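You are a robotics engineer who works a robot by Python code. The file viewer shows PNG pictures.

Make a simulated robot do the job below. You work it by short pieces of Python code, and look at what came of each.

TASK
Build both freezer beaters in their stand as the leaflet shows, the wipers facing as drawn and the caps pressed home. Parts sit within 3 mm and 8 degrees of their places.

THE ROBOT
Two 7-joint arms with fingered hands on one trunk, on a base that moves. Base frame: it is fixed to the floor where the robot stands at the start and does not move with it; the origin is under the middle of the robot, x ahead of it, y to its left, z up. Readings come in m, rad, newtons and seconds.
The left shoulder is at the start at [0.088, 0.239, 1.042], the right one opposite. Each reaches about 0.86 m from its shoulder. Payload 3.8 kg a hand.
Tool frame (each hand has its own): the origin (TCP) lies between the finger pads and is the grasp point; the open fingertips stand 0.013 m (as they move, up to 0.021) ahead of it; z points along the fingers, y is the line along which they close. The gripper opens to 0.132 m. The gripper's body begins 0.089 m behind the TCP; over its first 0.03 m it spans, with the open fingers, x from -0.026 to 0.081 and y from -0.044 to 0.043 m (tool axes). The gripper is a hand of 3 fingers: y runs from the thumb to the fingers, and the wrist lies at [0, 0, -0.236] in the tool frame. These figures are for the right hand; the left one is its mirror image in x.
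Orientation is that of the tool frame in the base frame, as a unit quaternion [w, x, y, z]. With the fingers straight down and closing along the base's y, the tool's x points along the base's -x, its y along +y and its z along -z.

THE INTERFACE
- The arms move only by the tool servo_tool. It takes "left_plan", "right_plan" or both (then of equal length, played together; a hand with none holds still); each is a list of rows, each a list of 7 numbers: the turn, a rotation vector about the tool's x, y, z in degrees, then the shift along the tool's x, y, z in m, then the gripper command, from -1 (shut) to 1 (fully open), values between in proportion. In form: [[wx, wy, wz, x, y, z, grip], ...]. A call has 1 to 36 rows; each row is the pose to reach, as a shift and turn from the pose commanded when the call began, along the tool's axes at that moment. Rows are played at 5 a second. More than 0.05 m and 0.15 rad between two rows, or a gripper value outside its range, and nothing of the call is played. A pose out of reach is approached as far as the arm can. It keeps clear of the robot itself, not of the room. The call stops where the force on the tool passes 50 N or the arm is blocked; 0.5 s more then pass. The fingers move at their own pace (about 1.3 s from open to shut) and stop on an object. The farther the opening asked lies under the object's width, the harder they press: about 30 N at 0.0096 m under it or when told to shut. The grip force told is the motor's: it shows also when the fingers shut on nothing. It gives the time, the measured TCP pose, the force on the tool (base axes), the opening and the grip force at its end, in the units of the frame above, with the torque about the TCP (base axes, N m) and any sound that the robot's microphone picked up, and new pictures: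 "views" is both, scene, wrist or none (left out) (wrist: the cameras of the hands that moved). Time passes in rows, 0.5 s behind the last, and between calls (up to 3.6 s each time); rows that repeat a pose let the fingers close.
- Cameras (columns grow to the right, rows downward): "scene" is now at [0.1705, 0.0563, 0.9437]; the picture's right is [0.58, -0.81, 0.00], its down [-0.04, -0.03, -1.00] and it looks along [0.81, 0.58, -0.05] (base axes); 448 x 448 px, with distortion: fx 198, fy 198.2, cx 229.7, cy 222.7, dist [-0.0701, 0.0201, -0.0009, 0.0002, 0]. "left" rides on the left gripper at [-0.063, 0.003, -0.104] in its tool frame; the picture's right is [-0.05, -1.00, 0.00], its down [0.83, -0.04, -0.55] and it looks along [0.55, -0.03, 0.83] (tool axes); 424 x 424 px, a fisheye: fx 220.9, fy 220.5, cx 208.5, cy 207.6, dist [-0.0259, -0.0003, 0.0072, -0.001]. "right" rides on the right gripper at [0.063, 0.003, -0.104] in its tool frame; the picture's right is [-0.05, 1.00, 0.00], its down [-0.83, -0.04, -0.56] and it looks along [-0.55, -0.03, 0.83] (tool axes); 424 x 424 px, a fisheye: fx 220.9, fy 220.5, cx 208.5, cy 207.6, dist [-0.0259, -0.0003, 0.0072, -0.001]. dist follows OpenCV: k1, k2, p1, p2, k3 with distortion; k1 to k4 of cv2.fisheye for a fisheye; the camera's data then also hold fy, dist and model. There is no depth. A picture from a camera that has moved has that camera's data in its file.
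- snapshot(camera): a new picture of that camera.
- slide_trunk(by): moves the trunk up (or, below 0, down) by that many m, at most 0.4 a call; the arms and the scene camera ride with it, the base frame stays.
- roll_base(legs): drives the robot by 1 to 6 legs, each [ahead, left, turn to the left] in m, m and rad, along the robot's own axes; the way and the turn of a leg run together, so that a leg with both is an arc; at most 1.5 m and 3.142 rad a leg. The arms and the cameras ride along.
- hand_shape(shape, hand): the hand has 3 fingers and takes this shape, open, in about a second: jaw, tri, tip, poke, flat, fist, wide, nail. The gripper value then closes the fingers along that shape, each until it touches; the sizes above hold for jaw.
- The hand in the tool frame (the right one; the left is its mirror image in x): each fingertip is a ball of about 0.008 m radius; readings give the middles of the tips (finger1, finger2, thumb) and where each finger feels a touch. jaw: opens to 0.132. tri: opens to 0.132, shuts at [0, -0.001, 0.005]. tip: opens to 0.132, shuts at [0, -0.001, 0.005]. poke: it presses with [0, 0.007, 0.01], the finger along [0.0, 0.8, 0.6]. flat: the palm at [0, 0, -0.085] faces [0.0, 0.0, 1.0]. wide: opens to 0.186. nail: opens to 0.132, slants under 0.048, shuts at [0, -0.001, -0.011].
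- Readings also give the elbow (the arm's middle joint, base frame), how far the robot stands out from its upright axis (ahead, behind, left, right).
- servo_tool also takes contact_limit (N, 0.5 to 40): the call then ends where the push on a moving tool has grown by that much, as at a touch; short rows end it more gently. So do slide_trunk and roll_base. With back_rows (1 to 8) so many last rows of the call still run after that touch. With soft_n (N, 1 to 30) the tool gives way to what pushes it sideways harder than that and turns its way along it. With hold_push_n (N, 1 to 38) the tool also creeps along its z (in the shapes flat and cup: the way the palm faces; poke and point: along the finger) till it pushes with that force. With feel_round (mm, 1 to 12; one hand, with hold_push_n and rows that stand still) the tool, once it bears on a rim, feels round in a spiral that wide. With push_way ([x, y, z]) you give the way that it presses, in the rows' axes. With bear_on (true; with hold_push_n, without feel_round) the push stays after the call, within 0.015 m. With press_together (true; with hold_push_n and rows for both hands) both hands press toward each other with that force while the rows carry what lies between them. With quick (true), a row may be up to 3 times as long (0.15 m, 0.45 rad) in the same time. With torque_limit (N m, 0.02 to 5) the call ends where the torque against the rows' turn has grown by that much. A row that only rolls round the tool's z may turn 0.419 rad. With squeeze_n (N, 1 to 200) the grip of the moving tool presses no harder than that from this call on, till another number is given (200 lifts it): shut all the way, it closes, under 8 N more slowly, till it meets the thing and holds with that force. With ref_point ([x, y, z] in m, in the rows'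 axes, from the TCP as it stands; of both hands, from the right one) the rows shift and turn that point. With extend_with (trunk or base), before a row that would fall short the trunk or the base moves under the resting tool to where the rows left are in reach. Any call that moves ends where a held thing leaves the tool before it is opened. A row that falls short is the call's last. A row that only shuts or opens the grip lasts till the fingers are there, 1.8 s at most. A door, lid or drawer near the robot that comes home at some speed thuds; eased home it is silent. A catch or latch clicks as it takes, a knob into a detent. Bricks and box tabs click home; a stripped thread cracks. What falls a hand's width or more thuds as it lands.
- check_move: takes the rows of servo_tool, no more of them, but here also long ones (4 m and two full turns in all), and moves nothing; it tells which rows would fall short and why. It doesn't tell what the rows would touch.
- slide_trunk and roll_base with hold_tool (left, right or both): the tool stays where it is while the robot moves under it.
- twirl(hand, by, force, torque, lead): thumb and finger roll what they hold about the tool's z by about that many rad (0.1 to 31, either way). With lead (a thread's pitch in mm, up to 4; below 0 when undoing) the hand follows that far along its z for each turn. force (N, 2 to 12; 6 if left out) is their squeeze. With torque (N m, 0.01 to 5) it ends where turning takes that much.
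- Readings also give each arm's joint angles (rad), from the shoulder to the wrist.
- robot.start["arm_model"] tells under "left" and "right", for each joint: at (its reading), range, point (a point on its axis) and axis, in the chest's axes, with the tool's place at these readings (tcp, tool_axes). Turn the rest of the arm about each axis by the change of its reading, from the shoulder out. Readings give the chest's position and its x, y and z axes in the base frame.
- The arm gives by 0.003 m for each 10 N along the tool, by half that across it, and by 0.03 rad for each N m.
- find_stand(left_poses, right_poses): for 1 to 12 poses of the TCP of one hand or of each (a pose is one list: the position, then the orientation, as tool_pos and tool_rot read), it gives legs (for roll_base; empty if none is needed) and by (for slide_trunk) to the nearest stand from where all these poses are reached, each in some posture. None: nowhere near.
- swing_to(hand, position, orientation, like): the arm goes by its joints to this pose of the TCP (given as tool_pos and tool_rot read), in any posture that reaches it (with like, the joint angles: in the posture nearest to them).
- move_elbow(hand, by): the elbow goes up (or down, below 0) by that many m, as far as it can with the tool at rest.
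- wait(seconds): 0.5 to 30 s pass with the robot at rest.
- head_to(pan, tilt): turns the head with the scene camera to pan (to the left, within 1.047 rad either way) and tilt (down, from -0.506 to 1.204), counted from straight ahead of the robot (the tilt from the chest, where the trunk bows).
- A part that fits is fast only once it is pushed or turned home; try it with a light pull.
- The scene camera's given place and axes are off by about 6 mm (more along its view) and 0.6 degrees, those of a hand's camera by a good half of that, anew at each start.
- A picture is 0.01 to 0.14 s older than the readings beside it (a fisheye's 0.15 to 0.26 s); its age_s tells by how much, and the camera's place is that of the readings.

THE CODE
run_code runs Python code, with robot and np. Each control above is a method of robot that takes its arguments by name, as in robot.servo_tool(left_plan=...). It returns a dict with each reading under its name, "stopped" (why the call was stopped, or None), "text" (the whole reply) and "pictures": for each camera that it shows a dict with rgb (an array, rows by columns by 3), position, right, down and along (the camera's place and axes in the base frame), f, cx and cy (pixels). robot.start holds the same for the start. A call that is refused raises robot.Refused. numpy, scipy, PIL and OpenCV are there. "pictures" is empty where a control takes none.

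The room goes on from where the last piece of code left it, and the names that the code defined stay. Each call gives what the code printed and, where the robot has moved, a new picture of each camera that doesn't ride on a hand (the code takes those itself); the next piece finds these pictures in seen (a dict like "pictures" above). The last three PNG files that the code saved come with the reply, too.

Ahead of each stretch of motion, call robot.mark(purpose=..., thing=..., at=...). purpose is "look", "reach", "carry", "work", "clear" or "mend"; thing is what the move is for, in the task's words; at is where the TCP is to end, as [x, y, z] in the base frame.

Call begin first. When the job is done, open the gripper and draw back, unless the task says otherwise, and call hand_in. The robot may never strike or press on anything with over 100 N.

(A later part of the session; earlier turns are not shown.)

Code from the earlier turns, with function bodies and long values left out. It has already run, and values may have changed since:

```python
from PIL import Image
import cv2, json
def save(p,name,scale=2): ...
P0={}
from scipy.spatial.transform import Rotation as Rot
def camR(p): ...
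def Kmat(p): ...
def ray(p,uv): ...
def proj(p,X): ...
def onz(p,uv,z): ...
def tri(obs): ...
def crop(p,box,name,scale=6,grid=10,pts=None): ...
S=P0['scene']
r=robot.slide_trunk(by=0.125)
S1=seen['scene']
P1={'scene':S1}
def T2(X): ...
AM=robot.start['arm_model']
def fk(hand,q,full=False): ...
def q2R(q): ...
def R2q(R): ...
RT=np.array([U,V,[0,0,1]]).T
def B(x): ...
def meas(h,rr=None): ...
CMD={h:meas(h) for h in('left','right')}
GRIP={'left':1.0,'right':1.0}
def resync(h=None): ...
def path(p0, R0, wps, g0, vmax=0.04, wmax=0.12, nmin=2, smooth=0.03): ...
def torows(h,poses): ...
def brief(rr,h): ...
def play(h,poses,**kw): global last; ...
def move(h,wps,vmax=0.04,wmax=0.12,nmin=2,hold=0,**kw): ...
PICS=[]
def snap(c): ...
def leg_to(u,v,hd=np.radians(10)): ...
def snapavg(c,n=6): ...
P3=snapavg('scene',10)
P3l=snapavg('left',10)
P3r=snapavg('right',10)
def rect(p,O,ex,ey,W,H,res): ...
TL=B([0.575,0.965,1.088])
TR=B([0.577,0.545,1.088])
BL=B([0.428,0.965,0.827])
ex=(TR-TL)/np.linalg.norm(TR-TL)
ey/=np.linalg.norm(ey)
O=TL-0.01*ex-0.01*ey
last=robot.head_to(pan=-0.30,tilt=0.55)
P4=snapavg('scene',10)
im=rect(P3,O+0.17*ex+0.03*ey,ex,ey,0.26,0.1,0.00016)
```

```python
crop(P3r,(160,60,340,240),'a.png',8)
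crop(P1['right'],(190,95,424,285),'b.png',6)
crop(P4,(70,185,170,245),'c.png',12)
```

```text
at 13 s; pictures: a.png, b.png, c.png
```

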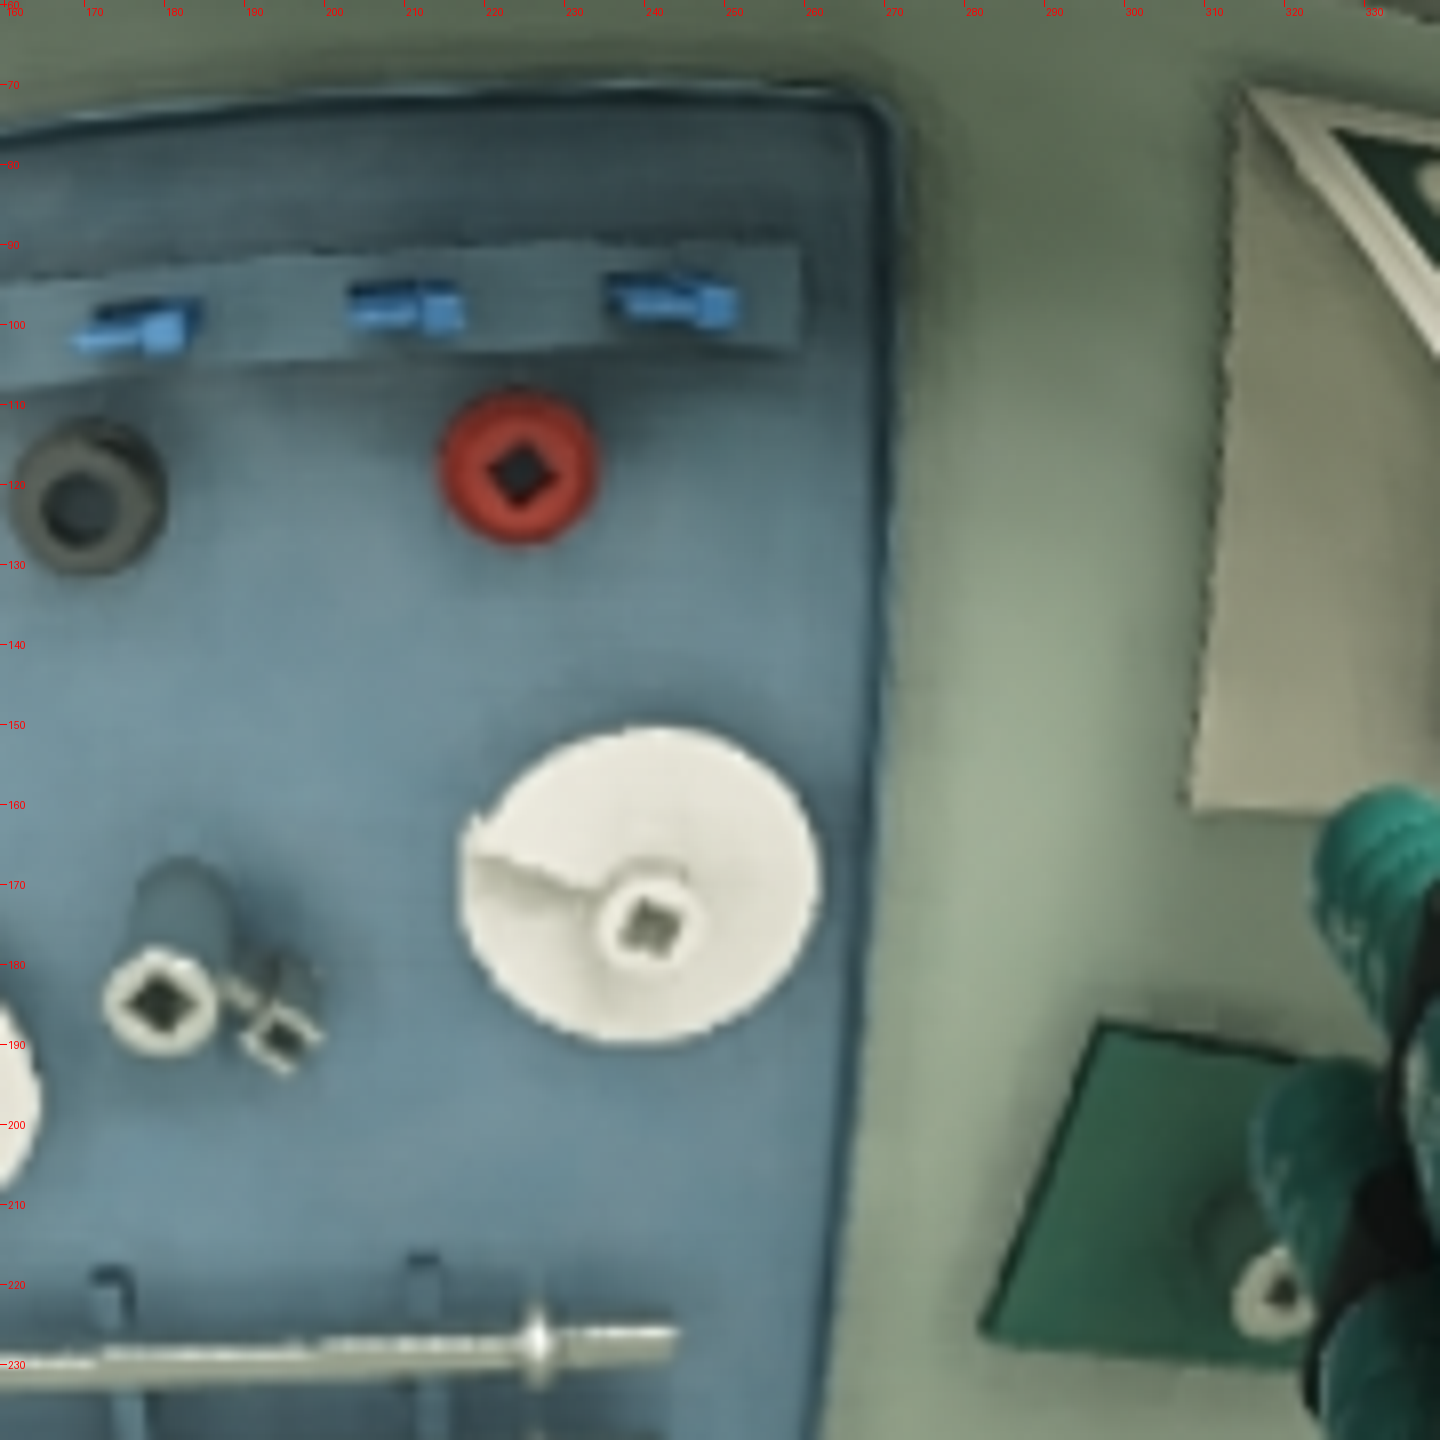

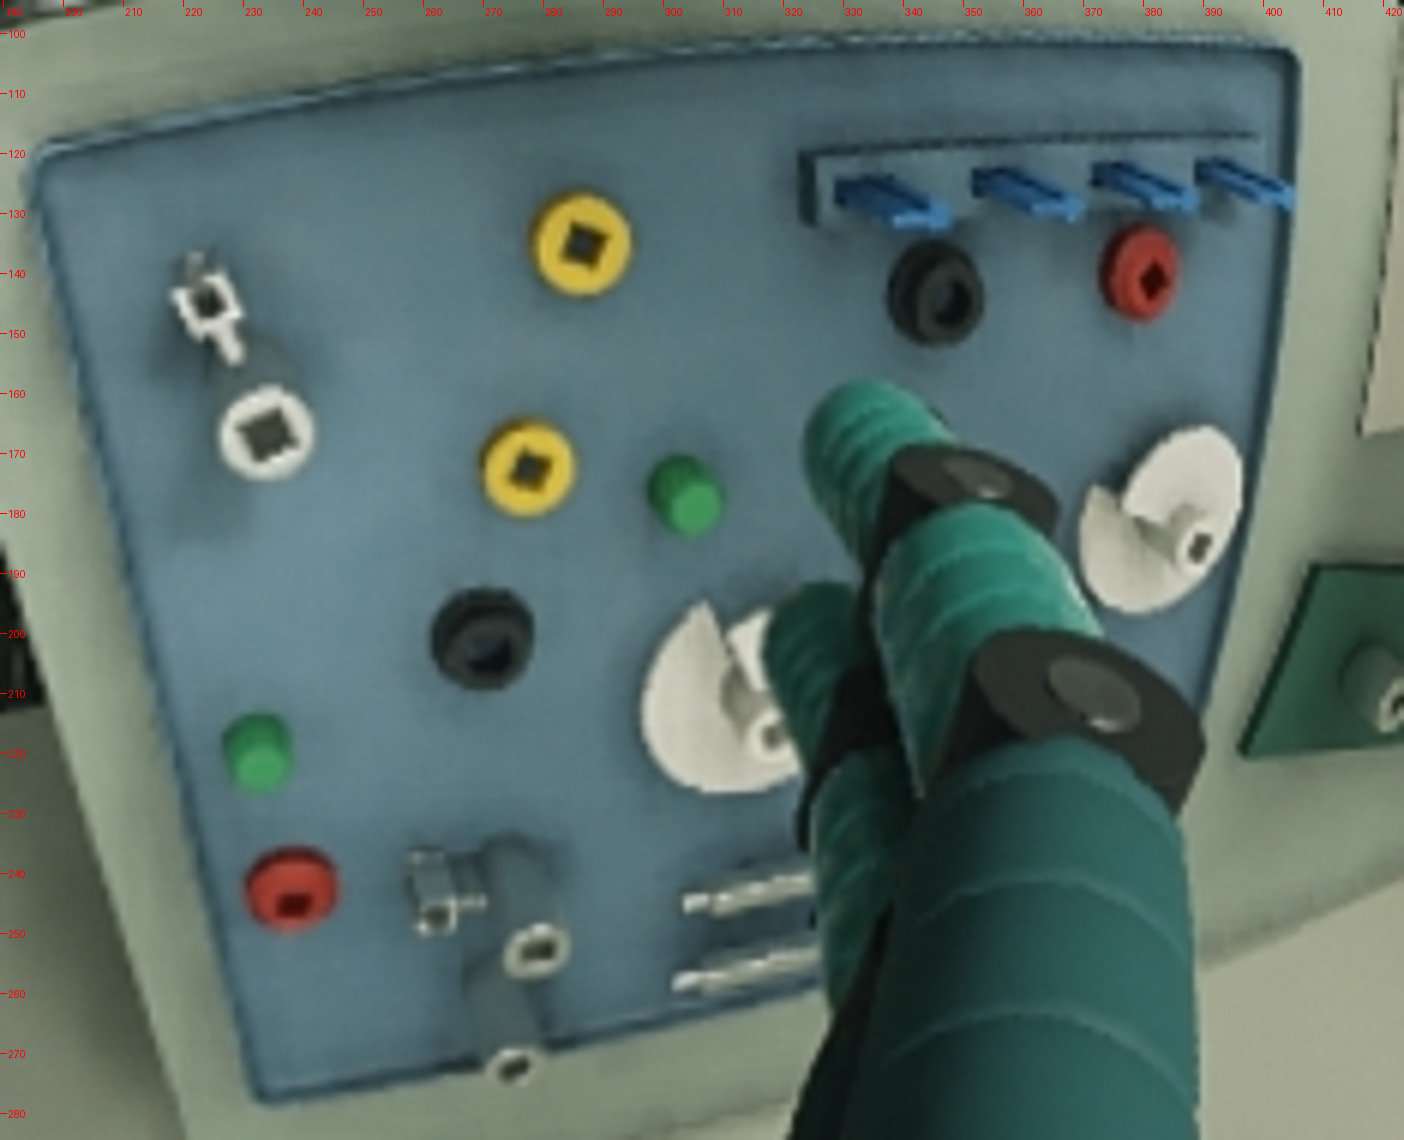

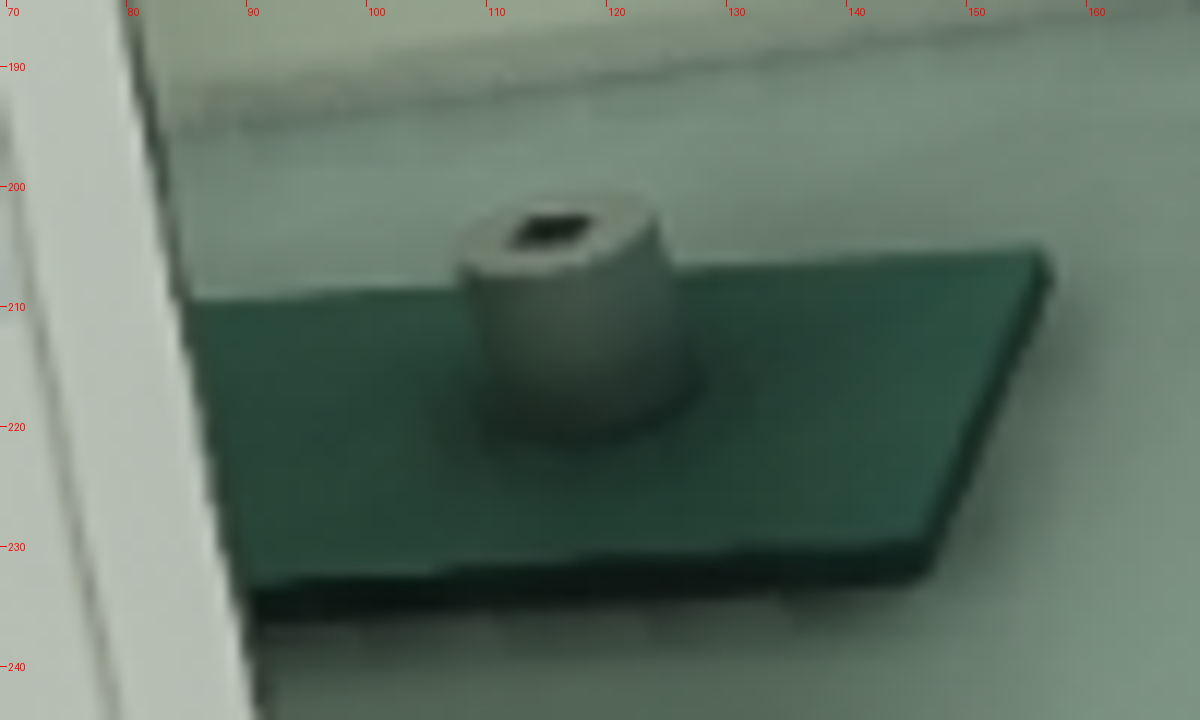

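```python
from scipy.optimize import least_squares
import scipy.sparse as sp
for p,c in [(S,'scene'),(S1,'scene'),(P0['right'],'right'),(P1['right'],'right'),(P0['left'],'left'),(P1['left'],'left')]:
    p['cam']=c; p['id']=len(PICS); PICS.append(p)
OBS=[]
def add(p,x0,y0,s,**kw):
    for n,(X,Y) in kw.items(): OBS.append((p,n,np.array([x0+X/s-.5,y0+Y/s-.5])))
add(P4,180,160,9,A1=(318,524),A2=(1033,324),C2=(808,363),C2s=(657,425),C3=(1207,141),C4=(1100,75),R1=(623,905),nTip=(928,247),fTip=(853,198),nCol=(305,340),fCol=(267,275),nEnd=(165,357),fEnd=(136,290),W1=(487,962),W2=(843,877),W3=(1160,803))
add(P4,300,160,9,Y1=(697,764),Y2=(498,562),R2=(338,247),C1=(1034,428),K2=(362,411),C1s=(1170,585),W4=(362,733),C3s=(205,211))
add(P4,70,185,12,SR=(550,230),stFR=(925,540),stBR=(1040,246))
add(P3r,35,85,8,Y1=(537,254),Y2=(512,538),C1=(135,479),C1s=(130,339),C2=(1160,803),A2=(858,922),C3=(572,1168),C4=(617,1336),G1=(702,590),G2=(294,885),K2=(507,770),K1=(1080,305),W4=(897,162),W3=(1163,130),nTip=(853,1172),fTip=(895,1290),C4s=(702,1359))
add(P3r,160,60,8,R1=(521,474),A1=(650,927),C2s=(281,1039),SR=(1280,1293),stFR=(1100,1028),stBR=(985,1335),W2=(443,313),W1=(717,307),nCol=(538,1346),nEnd=(678,1342))
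add(P3r,130,170,10,fCol=(975,740),fEnd=(1138,735))
add(P1['right'],190,95,6,Y1=(584,246),Y2=(529,470),C1=(266,434),C1s=(207,303),R1=(1153,278),R2=(294,905),C3=(538,950),C4=(513,1067),A1=(1199,547),A2=(771,736),G1=(691,512),G2=(260,768),stFR=(1314,569),stBR=(1245,755),C3s=(436,916),K1=(944,299),K2=(484,653))
add(P0['right'],200,110,5,Y1=(576,237),Y2=(495,476),C1=(222,478),C1s=(154,316),R1=(1097,260),R2=(225,879),C3=(465,930),C4=(429,1015),A1=(1103,514),G2=(194,768),C3s=(364,891))
add(S1,100,260,5,Y1=(729,509),Y2=(852,406),C1=(1071,429),C2=(570,165),C3=(961,150),C4=(993,113),A1=(400,164),A2=(748,200),R2=(1130,259),SR=(305,62),stFR=(297,143),stBR=(418,102),C1s=(1094,578),K2=(931,324))
add(S1,0,205,6,SL=(853,362),stFL=(738,414),lTL=(338,66),lTR=(749,66),lBL=(54,530),lBR=(455,728))
add(S,100,215,5,Y1=(756,288),Y2=(873,244),C1=(1097,168),C2=(586,98),SL=(222,74),stFL=(125,117))
add(S,5,155,8,lTL=(438,174),lTR=(992,67),lBL=(71,736),lBR=(592,852))
add(P3,0,0,3,lTL=(477,250),lBL=(366,675),lBR=(961,1086))
add(P4,0,0,3,lTR=(177,184),lBR=(360,1126))
add(P0['left'],40,0,4,Y1=(974,90),R1=(308,87),C1s=(1274,146),W4=(682,95),W3=(501,117))
CAL={c:np.zeros(6) for c in('scene','left','right')}
def corr(p,c=None,extra=None):
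    c=CAL[p['cam']] if c is None else c
    if extra is not None: c=c+extra
    R=camR(p); q=dict(p); R2=R@Rot.from_rotvec(c[:3]).as_matrix()
    q['position']=p['position']+R@c[3:]; q['right'],q['down'],q['along']=R2.T; return q
PT={}; PEX={}
def BA(verbose=True,sig_pic=(0.0012,0.0004)):
    names=sorted({n for p,n,uv in OBS if sum(1 for o in OBS if o[1]==n)>1})
    ids=sorted({p['id'] for p,n,uv in OBS})
    for n in names:
        if n not in PT: PT[n]=tri([(corr(p),uv) for p,m,uv in OBS if m==n])[0]
    cams=['scene','left','right']
    x0=np.r_[np.concatenate([CAL[c] for c in cams]),np.concatenate([PT[n] for n in names]),np.zeros(6*len(ids))]
    sg=np.r_[[.008]*3,[.004,.004,.008],[.0045]*3,[.0025,.0025,.004],[.0045]*3,[.0025,.0025,.004]]
    G={i:[(names.index(n),uv) for p,n,uv in OBS if p['id']==i and n in names] for i in ids}
    def res(x):
        X=x[18:18+3*len(names)].reshape(-1,3); E=x[18+3*len(names):].reshape(-1,6); out=[]
        for k,i in enumerate(ids):
            if not G[i]: continue
            p=PICS[i]; c=cams.index(p['cam'])
            out.append(((proj(corr(p,x[6*c:6*c+6],E[k]),X[[g[0] for g in G[i]]])-np.array([g[1] for g in G[i]]))/0.3).ravel())
        return np.r_[np.concatenate(out),x[:18]/sg,(E/np.repeat(sig_pic,3)).ravel()]
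    s=least_squares(res,x0,loss='soft_l1',f_scale=2,x_scale=0.001)
    x=s.x
    for k,c in enumerate(cams): CAL[c]=x[6*k:6*k+6]
    for k,n in enumerate(names): PT[n]=x[18+3*k:21+3*k]
    for k,i in enumerate(ids): PEX[i]=x[18+3*len(names):].reshape(-1,6)[k]
    cov=np.sqrt(np.diag(np.linalg.inv(s.jac.T@s.jac)))
    if verbose:
        for k,c in enumerate(cams): print(c,np.degrees(CAL[c][:3]).round(2),(CAL[c][3:]*1e3).round(1),'+-',np.degrees(cov[6*k:6*k+3]).round(2),(cov[6*k+3:6*k+6]*1e3).round(1))
        e=[(p['id'],n,(proj(corr(p,None,PEX[p['id']]),PT[n])-uv).round(1)) for p,n,uv in OBS if n in names]
        print('rms',np.sqrt(np.mean([np.sum(a[2]**2) for a in e])),[a for a in e if np.abs(a[2]).max()>0.8])
    return names,cov
names,cov=BA()
for k,n in enumerate(names): print(n,T2(PT[n]).round(4),(cov[18+3*k:21+3*k]*1e3).round(1))
```

```text
scene [-0.12 -0.19  0.53] [0.9 5.7 8.1] +- [0.13 0.1  0.09] [0.8 1.7 1. ]
left [-0.2   0.14  0.22] [-1.4 -0.9 -2.1] +- [0.25 0.17 0.2 ] [1.4 1.5 1.9]
right [0.3  0.21 0.01] [-0.3  0.7  5.1] +- [0.15 0.1  0.1 ] [1.  1.3 1.6]
rms 0.36670361971958654 [(11, 'stFR', array([ 0.9, -0.2])), (12, 'W4', array([-0.2, -1. ]))]
A1 [0.6367 0.3971 0.8602] [1.  1.1 1.7]
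A2 [0.6785 0.1977 0.8592] [1.2 1.2 1.7]
C1 [0.5235 0.0332 0.8782] [1.  1.  1.6]
C1s [0.4908 0.0248 0.8555] [1.  1.  1.6]
C2 [0.6402 0.2844 0.8783] [1.  1.1 1.7]
C2s [0.6645 0.3084 0.8551] [1.4 1.2 1.9]
C3 [0.74   0.0996 0.8792] [1.2 1.3 1.8]
C3s [0.7377 0.066  0.8535] [1.4 1.3 1.8]
C4 [0.8065 0.0895 0.8787] [1.4 1.4 1.8]
G1 [0.5913 0.1698 0.842 ] [1.2 1.1 1.9]
G2 [0.6611 0.0113 0.8421] [1.4 1.2 1.9]
K1 [0.533  0.2729 0.8354] [1.  1.1 1.9]
K2 [0.6355 0.0959 0.8375] [1.1 1.2 1.7]
R1 [0.5326 0.372  0.8387] [0.9 1.  1.6]
R2 [0.7325 0.0139 0.8383] [1.5 1.3 1.8]
SL [0.7907 0.735  0.8632] [ 6.1 10.2  2.9]
SR [0.7555 0.5864 0.8647] [1.9 1.6 2.1]
W1 [0.4921 0.41   0.8738] [1.  0.9 1.8]
W2 [0.4921 0.3558 0.8735] [0.9 0.9 1.7]
W3 [0.4916 0.3007 0.8726] [0.9 0.9 1.7]
W4 [0.4906 0.2459 0.8728] [0.9 1.  1.8]
Y1 [0.4994 0.1407 0.8338] [0.9 1.  1.6]
Y2 [0.5712 0.1159 0.8337] [1.  1.1 1.6]
fCol [0.825  0.3685 0.8392] [2.6 1.5 2.4]
fEnd [0.8265 0.4082 0.8394] [2.6 1.5 2.4]
fTip [0.8223 0.1691 0.8405] [2.7 1.7 2.4]
lBL [0.4314 0.9625 0.8269] [1.4 3.9 2.4]
lBR [0.4333 0.5482 0.8236] [1.  0.8 1.7]
lTL [0.5768 0.9608 1.0833] [2.6 5.6 2. ]
lTR [0.5798 0.5462 1.0829] [1.5 1.1 1.8]
nCol [0.7766 0.3685 0.8383] [2.2 1.4 2.2]
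nEnd [0.7776 0.4084 0.8388] [2.2 1.5 2.3]
nTip [0.7743 0.1683 0.8408] [2.3 1.6 2.3]
stBR [0.7899 0.507  0.8319] [1.7 1.5 2. ]
stFL [0.746  0.8066 0.8269] [ 5.4 11.   3.2]
stFR [0.6859 0.527  0.8308] [1.4 1.2 1.9]
at 13 s; pictures: none, as the robot has not moved
```

```python
def toolgrid(p,pos,R,xs,ys,zs):
    return proj(corr(p),np.array([pos+R@np.array([x,y,z]) for x in xs for y in ys for z in zs]))
st=robot.start
pl,Rl=meas('left',r); pr,Rr_=meas('right',r)
crop(S1,(50,0,180,175),'a.png',7,pts=toolgrid(S1,pl,Rl,[-.06,-.03,0,.03,.06],[0],[0,-.085,-.138,-.18]))
crop(S1,(255,0,448,215),'b.png',6,pts=toolgrid(S1,pr,Rr_,[0],[-.044,0,.044],[0,-.085,-.138,-.18]))
crop(S,(65,0,185,155),'c.png',7)
```

```text
at 13 s; pictures: a.png, b.png, c.png
```

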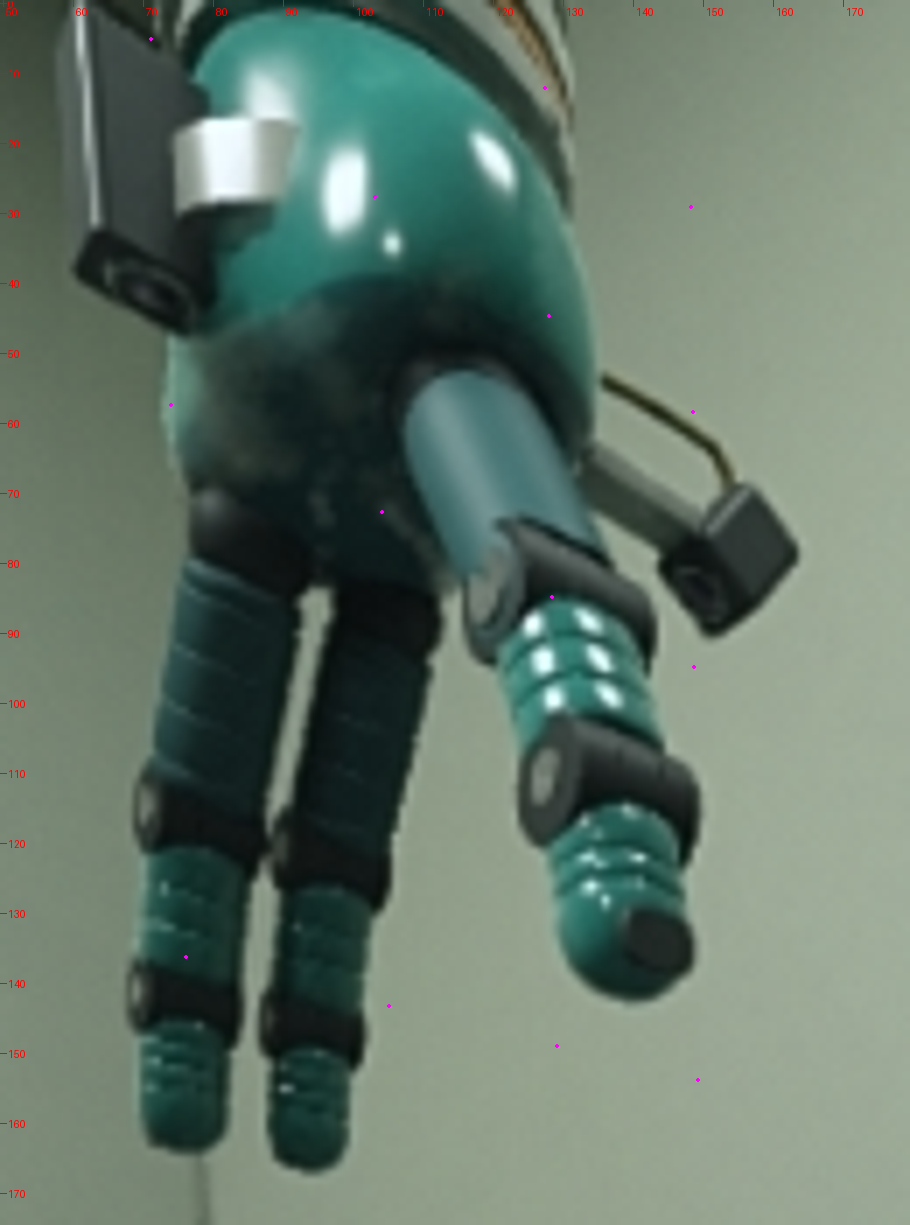

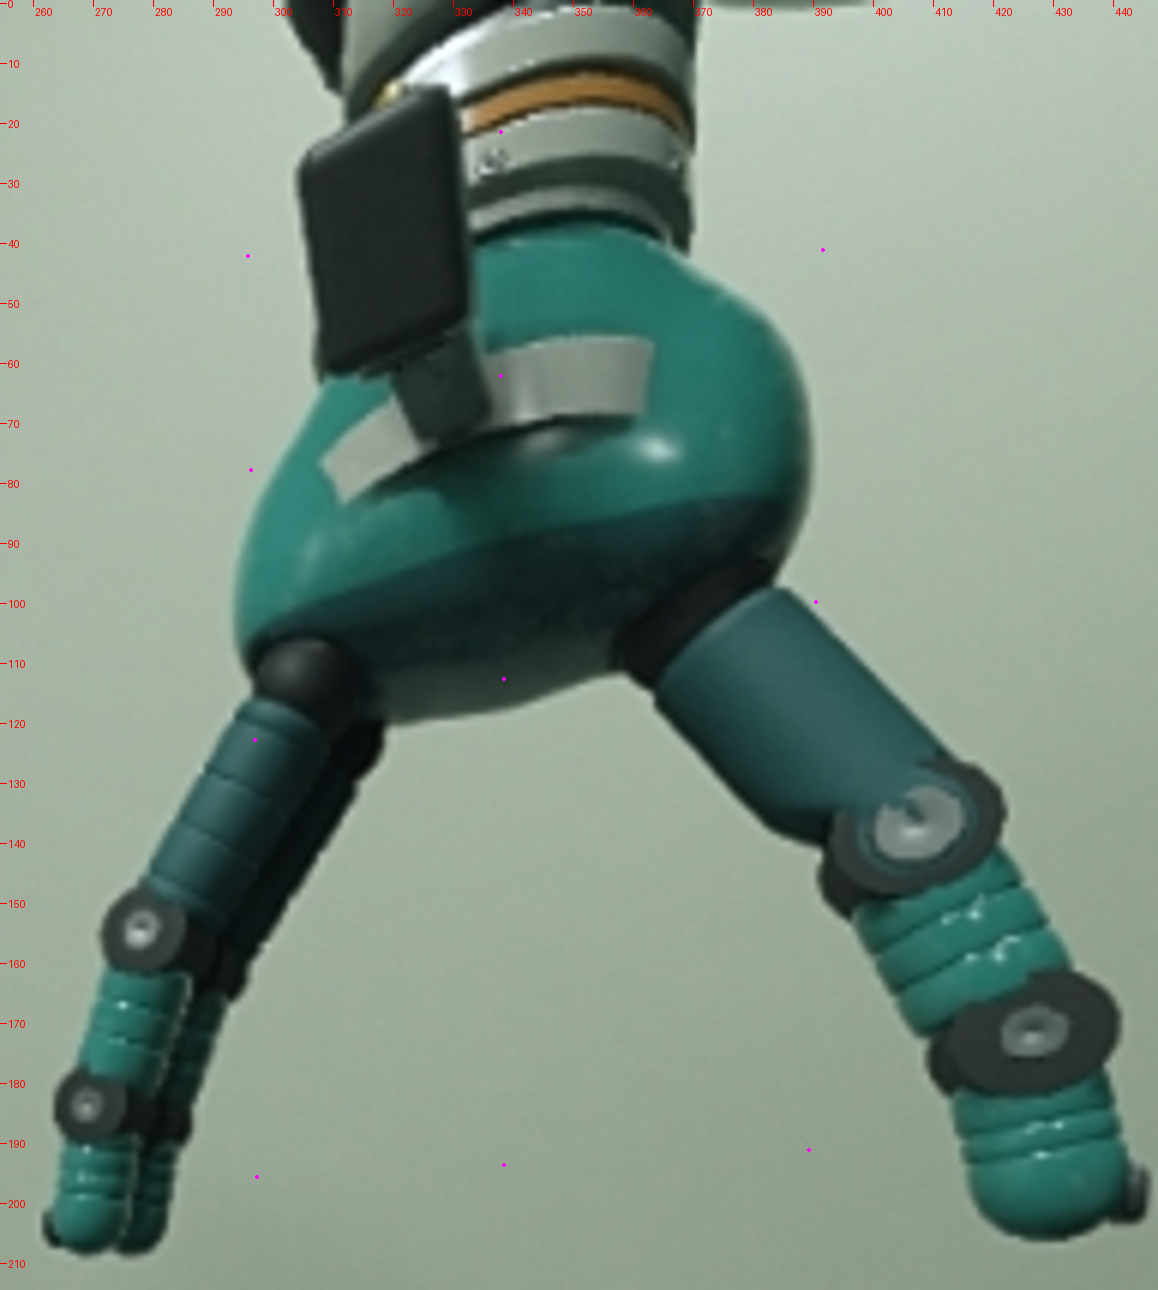

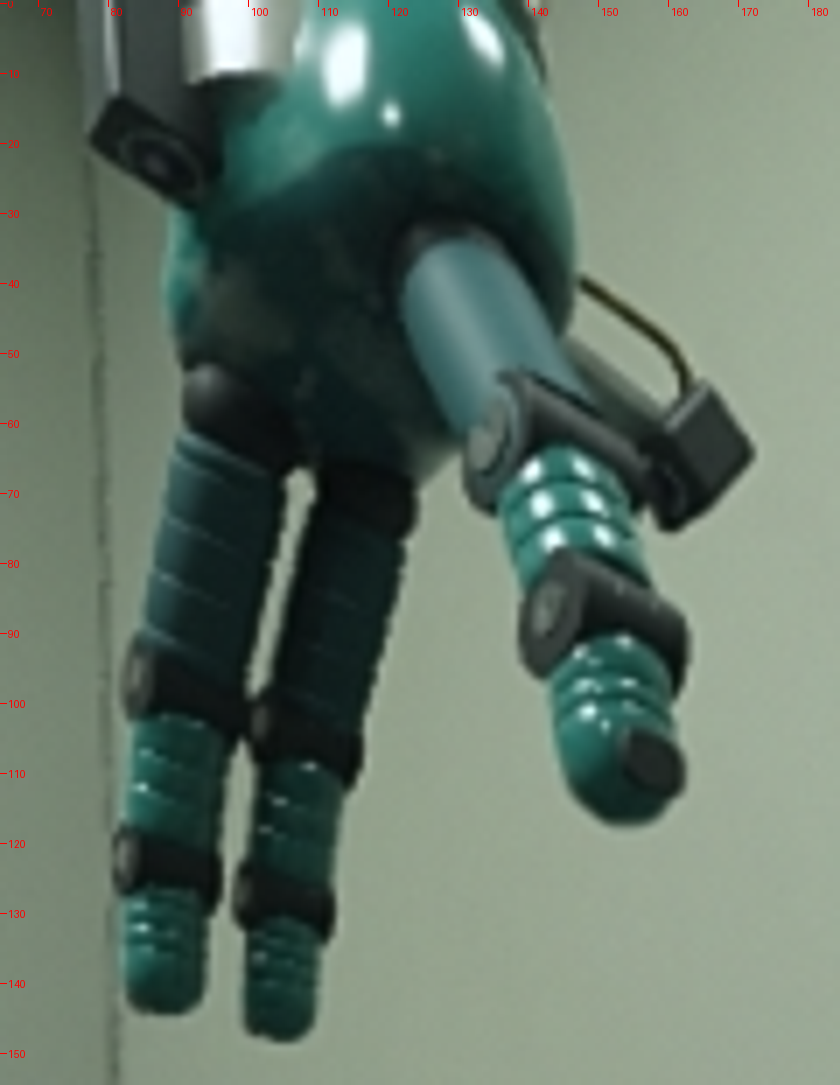

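```python
def Rz(a): return Rot.from_euler('z',a,degrees=True).as_matrix()
def Ry(a): return Rot.from_euler('y',a,degrees=True).as_matrix()
def Rx(a): return Rot.from_euler('x',a,degrees=True).as_matrix()
D0=np.diag([-1.,1,-1])
def ori(az,tilt=0):
    # az (table frame, deg): direction of tool -x when vertical; tilt>0 leans the fingers toward az
    return RT@Rz(az)@Ry(-tilt)@D0
def pose(T,R): return list(map(float,np.r_[B(T),R2q(R)]))
def showstand(res):
    print(res['text'].replace('\n',' '))
    if res.get('legs'):
        x,y,a=last['robot x, y, heading']
        for d0,d1,w in res['legs']:
            d=np.array([d0,d1])
            if abs(w)>1e-4: d=np.array([[np.sin(w),-(1-np.cos(w))],[1-np.cos(w),np.sin(w)]])/w@d
            x+=np.cos(a)*d[0]-np.sin(a)*d[1]; y+=np.sin(a)*d[0]+np.cos(a)*d[1]; a+=w
        print('  ->',T2([x,y,0]).round(3),round(np.degrees(a)-10,1))
for L_ in [[pose([.79,.735,1.13],ori(0))],[pose([.79,.735,1.13],ori(0)),pose([.8065,.09,.87],ori(0))],[pose([.79,.735,1.13],ori(0)),pose([.64,.28,.87],ori(0))],[pose([.85,.735,1.13],ori(0))],[pose([.9,.735,1.13],ori(0))],[pose([.95,.3,1.0],ori(0))]]:
    showstand(robot.find_stand(left_poses=L_))
crop(P3l,(220,110,424,400),'a.png',4)
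crop(P1['left'],(220,110,424,400),'b.png',4)
```

```text
legs: [[-0.075, 0.075, 0.0], [0.0, 0.0, -1.047]] by: 0.0
  -> [0.048 0.575 0.   ] -60.6
legs: None by: None
legs: [[-0.075, 0.0, 0.0], [0.0, 0.0, -1.047]] by: 0.0
  -> [0.047 0.5   0.   ] -60.6
legs: [[-0.075, 0.225, 0.0], [0.0, 0.0, -1.571]] by: 0.0
  -> [0.049 0.725 0.   ] -90.6
legs: None by: None
legs: [[0.525, -0.9, 0.0], [0.0, 0.0, -0.262]] by: 0.0
  -> [ 0.637 -0.407  0.   ] -15.6
at 13 s; pictures: scene, a.png, b.png
```

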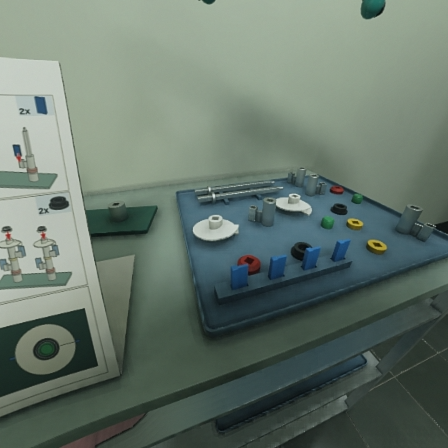

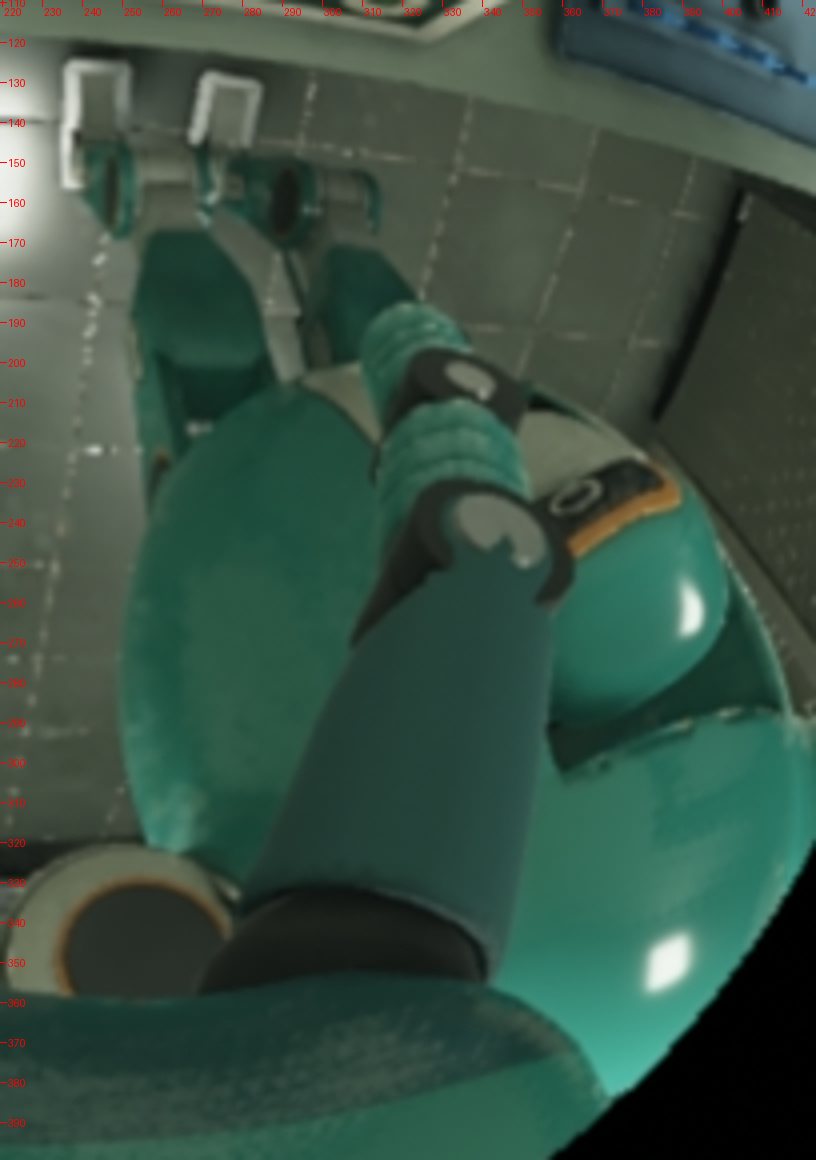

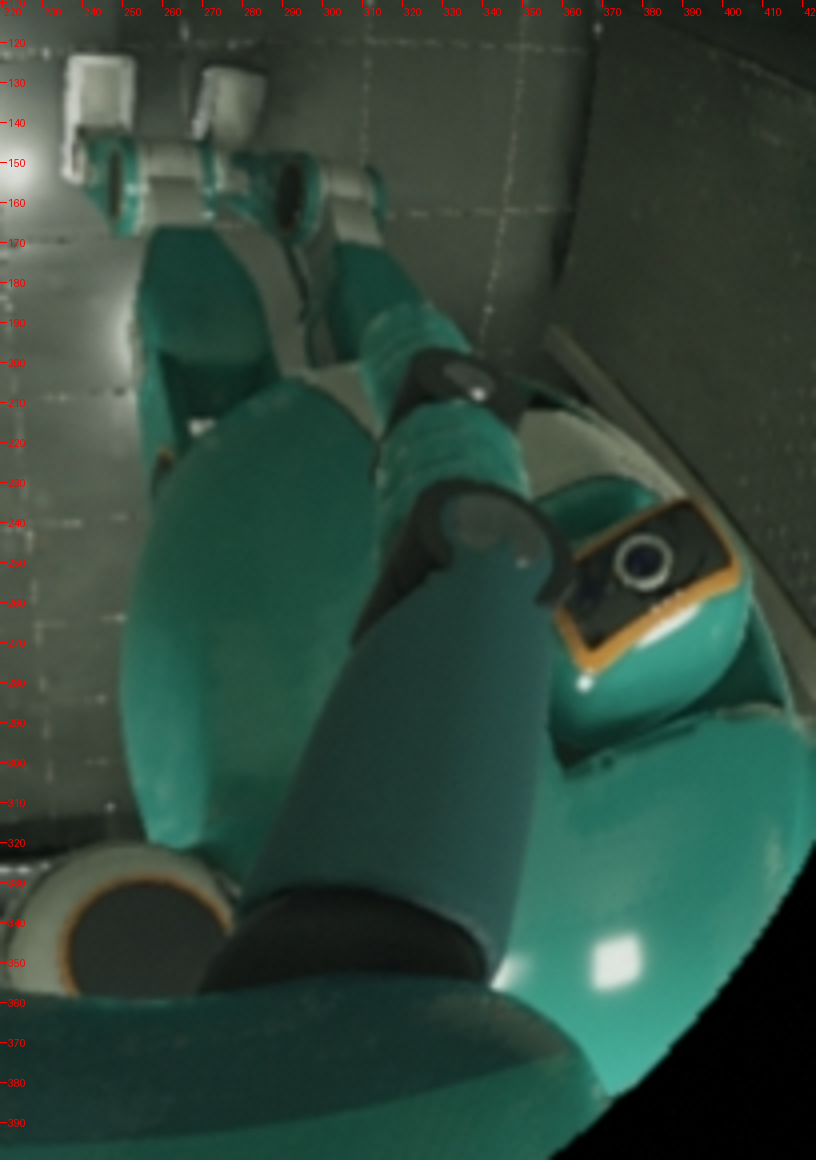

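```python
def chest_for(u,v,hd):
    R=RT@Rz(hd); return B([u,v,0])+R@np.array([-0.0124,0,1.178]), R@Ry(8.72)
def chest_now(): return np.array(last['chest position']),np.array(last['chest axes']).T
def ik(h,ch,P,R,q0,it=60,elb=None):
    cp,cR=ch; Pt=cR.T@(P-cp); Rt=cR.T@R; q=np.array(q0,float); rg=np.array(AM[h]['range'])
    for i in range(it):
        p,A,pts,ax=fk(h,q,True)
        e=np.r_[Pt-p,0.3*Rot.from_matrix(Rt@A.T).as_rotvec()]
        if np.linalg.norm(e)<2e-4: break
        J=np.r_[np.cross(ax,p-pts).T,0.3*ax.T]
        w=np.ones(7)
        for k in range(2):
            Jw=J*w; dq=w*(Jw.T@np.linalg.solve(Jw@Jw.T+2e-4*np.eye(6),e))
            w=np.where(((q>=rg[:,1]-1e-6)&(dq>0))|((q<=rg[:,0]+1e-6)&(dq<0)),0,w)
        q=np.clip(q+dq*min(1,0.4/np.abs(dq).max()),rg[:,0],rg[:,1])
    return q,np.linalg.norm(e),T2(pts@cR.T+cp)
rng=np.random.default_rng(0)
def explore(h,ch,T,R,n=14):
    rg=np.array(AM[h]['range']); out=[]
    for i in range(n):
        q0=np.array(last[h+'_joint angles'])+rng.normal(0,.6,7)*(i>0); q0[6]=rng.uniform(-2.5,2.5); q0=np.clip(q0,rg[:,0],rg[:,1])
        q,e,pts=ik(h,ch,B(T),R,q0,40)
        if e<1e-3: out.append((np.minimum(q-rg[:,0],rg[:,1]-q)[:6].min(),q,pts))
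    out.sort(key=lambda a:-a[0]); return out
Rpick=ori(90)   # tool x = -v
def Rins(az): 
    z=RT@Rz(az)@np.array([1.,0,0]); x=np.array([0,0,1.]); return np.array([x,np.cross(z,x),z]).T
tg={'far shaft':([.825,.27,.844],Rpick),'insL':([.785,.73,.966],Rins(79.4)),'insLhi':([.785,.73,1.03],Rins(79.4)),'insR':([.755,.586,.966],Rins(79.4)),'SLtop':([.785,.73,1.135],ori(0)),'SLwip':([.79,.77,.93],ori(0)),'C4':([.8065,.09,.875],ori(0)),'R2':([.7325,.014,.838],ori(0)),'C1':([.5235,.033,.875],ori(0)),'W1':([.492,.40,.87],ori(0)),'W3':([.492,.29,.87],ori(0)),'R1':([.533,.372,.838],ori(0))}
for stn in [(0.12,0.60,40),(0.12,0.60,55),(0.12,0.68,50)]:
    ch=chest_for(*stn); print('stance',stn)
    for n,(T,R) in tg.items():
        o=explore('right',ch,T,R,8)
        print('  ',n,len(o),*( (round(o[0][0],2),o[0][1].round(2),'elbow',o[0][2][3].round(2),'d',np.linalg.norm(o[0][2][5]-o[0][2][1]).round(3)) if o else ()))
```

```text
stance (0.12, 0.6, 40)
   far shaft 7 0.81 [ 0.83  1.67 -1.29  1.06  2.05 -1.09 -2.94] elbow [0.55 0.24 1.2 ] d 0.565
   insL 8 1.05 [ 0.91  1.36 -1.3   1.46  0.93  0.69  2.06] elbow [0.59 0.3  1.13] d 0.501
   insLhi 7 0.92 [ 0.96  1.48 -1.26  1.59  0.93  0.6   2.13] elbow [0.58 0.29 1.17] d 0.477
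   insR 3 0.74 [ 0.91  1.65 -1.64  1.59 -2.12 -1.05 -1.15] elbow [0.56 0.24 1.2 ] d 0.476
   SLtop 7 0.4 [ 2.17  0.9  -2.17  0.77  2.35 -1.58 -0.74] elbow [0.57 0.53 1.35] d 0.597
   SLwip 8 0.65 [ 1.7   0.81 -1.73  0.78  1.96 -1.36 -0.61] elbow [0.6  0.54 1.22] d 0.596
   C4 8 0.36 [ 0.65  1.59 -1.4   0.39  2.48 -1.3  -2.03] elbow [0.55 0.24 1.17] d 0.62
   R2 6 0.49 [-0.1   1.3   0.6   0.52  1.15 -1.51 -2.05] elbow [0.48 0.17 1.1 ] d 0.614
   C1 7 0.29 [-0.86  0.74  1.15  1.67  1.25 -1.7  -1.72] elbow [0.23 0.11 1.08] d 0.461
   W1 0
   W3 8 0.06 [-0.86  0.84  0.81  2.46  1.24 -1.66 -0.8 ] elbow [0.26 0.1  1.09] d 0.265
   R1 8 0.12 [-0.5   0.97  0.47  2.4   1.12 -1.73 -0.55] elbow [0.36 0.13 1.04] d 0.282
stance (0.12, 0.6, 55)
   far shaft 3 0.4 [-0.37  1.16  0.72  1.17  1.2  -1.61 -2.93] elbow [0.53 0.23 1.08] d 0.55
   insL 8 0.89 [-0.06  0.82  0.34  1.63 -0.84  0.64 -3.  ] elbow [0.51 0.31 0.96] d 0.469
   insLhi 5 0.48 [ 0.51  0.25  1.12  1.77  1.32 -1.53  0.57] elbow [0.48 0.53 0.89] d 0.439
   insR 4 0.69 [-0.25  0.58  0.79  1.68  2.17 -1.07  0.21] elbow [0.42 0.28 0.93] d 0.458
   SLtop 7 0.36 [ 2.13  1.44 -1.9   1.21  2.01 -1.65 -0.49] elbow [0.62 0.48 1.34] d 0.543
   SLwip 8 0.73 [ 1.62  1.31 -1.7   1.25  1.89 -1.28 -0.41] elbow [0.65 0.52 1.24] d 0.538
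   C4 3 0.44 [-0.47  1.33  0.75  0.48  1.38 -1.51 -1.97] elbow [0.54 0.23 1.14] d 0.617
   R2 3 0.41 [-0.59  1.18  0.97  0.44  1.26 -1.47 -2.17] elbow [0.5  0.2  1.11] d 0.618
   C1 1 0.34 [-0.12  1.92 -2.22  1.57  1.15  0.98 -0.3 ] elbow [0.57 0.28 1.27] d 0.481
   W1 0
   W3 8 0.03 [-1.1   0.39  1.    2.48  1.22 -1.65 -1.02] elbow [0.22 0.16 1.09] d 0.258
   R1 8 0.04 [-1.    0.76  0.72  2.47  1.13 -1.51 -0.6 ] elbow [0.34 0.14 1.11] d 0.261
stance (0.12, 0.68, 50)
   far shaft 1 0.25 [-0.02  1.09  0.92  0.9   0.74 -1.76  2.99] elbow [0.53 0.33 1.05] d 0.584
   insL 7 0.94 [-0.06  0.78  0.43  1.57 -0.86  0.84 -3.  ] elbow [0.48 0.36 0.96] d 0.481
   insLhi 6 0.82 [ 0.07  0.65  0.68  1.7   1.91 -1.03  0.5 ] elbow [0.48 0.4  0.93] d 0.455
   insR 2 0.02 [-0.49  0.96  0.49  1.52  2.84 -0.99 -0.24] elbow [0.44 0.26 1.04] d 0.49
   SLtop 7 0.35 [ 2.15  1.52 -1.89  1.31  1.98 -1.66 -0.55] elbow [0.61 0.49 1.33] d 0.528
   SLwip 8 0.73 [ 1.58  1.4  -1.65  1.37  1.84 -1.28 -0.45] elbow [0.64 0.52 1.24] d 0.518
   C4 0
   R2 0
   C1 4 0.25 [-0.9   0.65  1.37  1.23  1.15 -1.71 -2.13] elbow [0.29 0.21 1.08] d 0.541
   W1 0
   W3 8 0.15 [-0.89  0.34  1.17  2.29  1.17 -1.86 -1.34] elbow [0.2  0.25 1.03] d 0.31
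   R1 8 0.17 [-0.87  0.58  0.86  2.34  1.12 -1.69 -0.97] elbow [0.27 0.23 1.05] d 0.297
at 13 s; pictures: none, as the robot has not moved
```

```python
print(T2(last['robot x, y, heading']).round(3))
for n,L_ in [('shafts',[pose(*tg['far shaft']),pose(*tg['insL']),pose(*tg['insR'])]),('far',[pose(*tg['far shaft'])]),('SLtop',[pose(*tg['SLtop'])]),('SL+C4',[pose(*tg['SLtop']),pose(*tg['C4'])]),('SRtop',[pose([.755,.586,1.135],ori(0))]),('C4',[pose(*tg['C4'])]),('x',[pose([.76,.26,1.0],ori(0))]),('x',[pose([.79,.26,1.0],ori(0))]),('both',None)]:
    print(n,end=' ')
    if L_: showstand(robot.find_stand(right_poses=L_))
    else:
        for uu in(.70,.74,.78,.82):
            showstand(robot.find_stand(right_poses=[pose([uu,.1,1.0],ori(0))],left_poses=[pose([uu,.45,1.0],ori(0))]))
```

```text
[0.122 0.499 0.164]
shafts legs: [[-0.075, -0.075, 0.0], [0.0, 0.0, 1.047]] by: -0.1
  -> [0.046 0.425 0.   ] 59.4
far legs: [[-0.075, -0.15, 0.0], [0.0, 0.0, 1.047]] by: -0.1
  -> [0.045 0.35  0.   ] 59.4
SLtop legs: [[-0.075, 0.15, 0.0], [0.0, 0.0, 1.571]] by: 0.0
  -> [0.048 0.65  0.   ] 89.4
SL+C4 legs: None by: None
SRtop legs: [[-0.075, 0.075, 0.0], [0.0, 0.0, 1.571]] by: 0.0
  -> [0.048 0.575 0.   ] 89.4
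C4 legs: [[-0.075, -0.3, 0.0], [0.0, 0.0, 1.047]] by: -0.1
  -> [0.044 0.2   0.   ] 59.4
x legs: [[-0.075, -0.075, 0.0], [0.0, 0.0, 1.047]] by: 0.0
  -> [0.046 0.425 0.   ] 59.4
x legs: [[-0.075, -0.075, 0.0], [0.0, 0.0, 1.047]] by: 0.0
  -> [0.046 0.425 0.   ] 59.4
both legs: None by: None
legs: None by: None
legs: None by: None
legs: None by: None
at 13 s; pictures: scene
```

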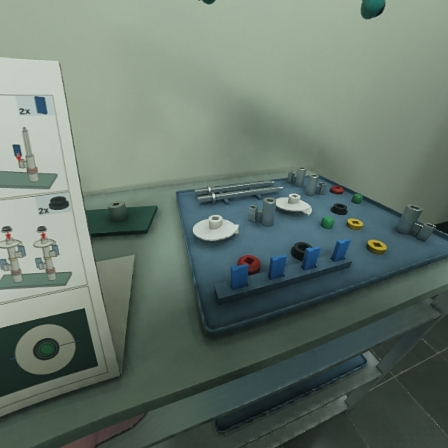

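```python
print('table back',T2(onz(corr(P3r),[(120,274),(170,277),(250,274),(320,264)],.82)).round(3))
print('rails',T2(onz(corr(P3r),[(173,218.5),(212,216.5),(213,247)],.833)).round(3))
print('tray back rim',T2(onz(corr(P3r),[(140,253),(200,252.5),(255,249.5)],.836)).round(3))
robot.mark(purpose="reach",thing="first shaft",at=list(B([.776,.27,.844])))
last=robot.roll_base(legs=[leg_to(0.118,0.50,np.radians(40))],hold_tool='right'); resync(); print(last['text'])
print(T2(last['robot x, y, heading']).round(3),T2(last['right_tool_pos']),T2(last['right_elbow']))
```

```text
table back [[0.963 0.037 0.82 ]
 [0.973 0.2   0.82 ]
 [0.974 0.438 0.82 ]
 [0.965 0.665 0.82 ]]
rails [[0.747 0.249 0.833]
 [0.746 0.337 0.833]
 [0.84  0.335 0.833]]
tray back rim [[0.852 0.142 0.836]
 [0.855 0.301 0.836]
 [0.855 0.44  0.836]]
time_s: 17.3
left_tool_pos: [0.0589, 0.9518, 1.177]
left_tool_rot: [0.002, -0.337, 0.942, 0.0]
left_wrist_force: [-1.2, -0.1, -0.4]
left_ft_torque: [-0.02, 0.04, 0.04]
left_width: 0.1319
left_grip_force: 0.1
left_shape: jaw
left_fingertips: [[-0.0127, 0.0739, 0.0042], [0.0123, 0.0739, 0.0048], [-0.0001, -0.0752, 0.0037]]
left_joint angles: [0.213, 2.307, 0.333, 2.016, -0.754, 1.543, -0.967]
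left_elbow: [-0.2378, 0.9069, 1.4003]
right_tool_pos: [0.4517, 0.4254, 1.1297]
right_tool_rot: [0.002, -0.076, 0.997, 0.001]
right_wrist_force: [0.1, -0.1, 0.0]
right_ft_torque: [0.0, 0.01, 0.01]
right_width: 0.1318
right_grip_force: 0.0
right_shape: jaw
right_fingertips: [[0.0115, 0.0741, 0.0046], [-0.0118, 0.0739, 0.0049], [0.0001, -0.0753, 0.0038]]
right_joint angles: [1.634, 1.908, -0.965, 2.295, 2.14, -1.731, -0.175]
right_elbow: [0.4167, 0.1367, 1.3009]
trunk travel left (down, up): [-0.475, 0.006]
robot x, y, heading: [0.0306, 0.5154, 0.691]
stands out: [0.387, 0.28, 0.554, 0.616]
chest position: [0.0211, 0.5074, 1.1787]
chest axes: [[0.763, 0.6284, -0.1516], [-0.6358, 0.7719, 0.0], [0.117, 0.0964, 0.9884]]
head pan, tilt: [-0.298, 0.552]
[0.12  0.502 0.691] [0.5187076  0.34050034 1.1297    ] [0.4341071  0.06226402 1.3009    ]
at 17 s; pictures: scene
```

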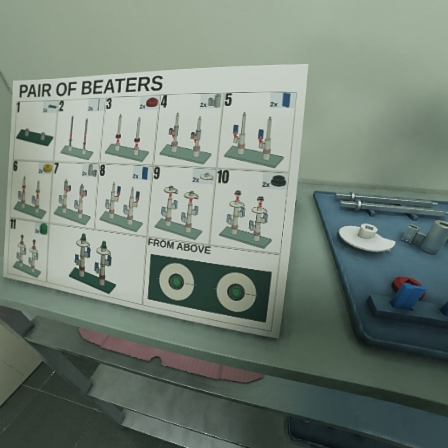

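```python
P5=snapavg('scene',8)
im=rect(corr(P5),O,ex,ey,0.44,0.32,0.00028); Image.fromarray(im).save('c.png')
def gw(w): return float(np.clip(2*w/0.132-1,-1,1))
def chk(h,wps,vmax=0.04,wmax=0.12):
    poses=path(*CMD[h],wps,GRIP[h],vmax,wmax); rows=torows(h,poses)
    if len(rows)>36: rows=[rows[i] for i in np.linspace(0,len(rows)-1,36).astype(int)]
    rr=robot.check_move(**{h+'_plan':rows}); print('check:',len(poses),rr['text']); return rr
def arm(h='right'): print('q',last[h+'_joint angles'],'elbow',T2(last[h+'_elbow']).round(3),'chest',T2(last['chest position']).round(3))
wps=[(B([.68,.30,1.07]),ori(60),gw(.06)),(B([.776,.283,.95]),ori(90),gw(.03))]
chk('right',wps+[(B([.776,.283,.844]),ori(90),gw(.03))])
chk('right',wps+[(B([.825,.283,.95]),ori(90),gw(.03)),(B([.825,.283,.844]),ori(90),gw(.03))])
```

```text
check: 18 every row is in reach
right fingertips at the last pose, as now bent (base frame): [[0.644, 0.389, 0.839], [0.64, 0.412, 0.839], [0.789, 0.427, 0.84]]
check: 19 every row is in reach
right fingertips at the last pose, as now bent (base frame): [[0.692, 0.397, 0.839], [0.688, 0.421, 0.839], [0.837, 0.435, 0.84]]
at 17 s; pictures: scene, c.png
```

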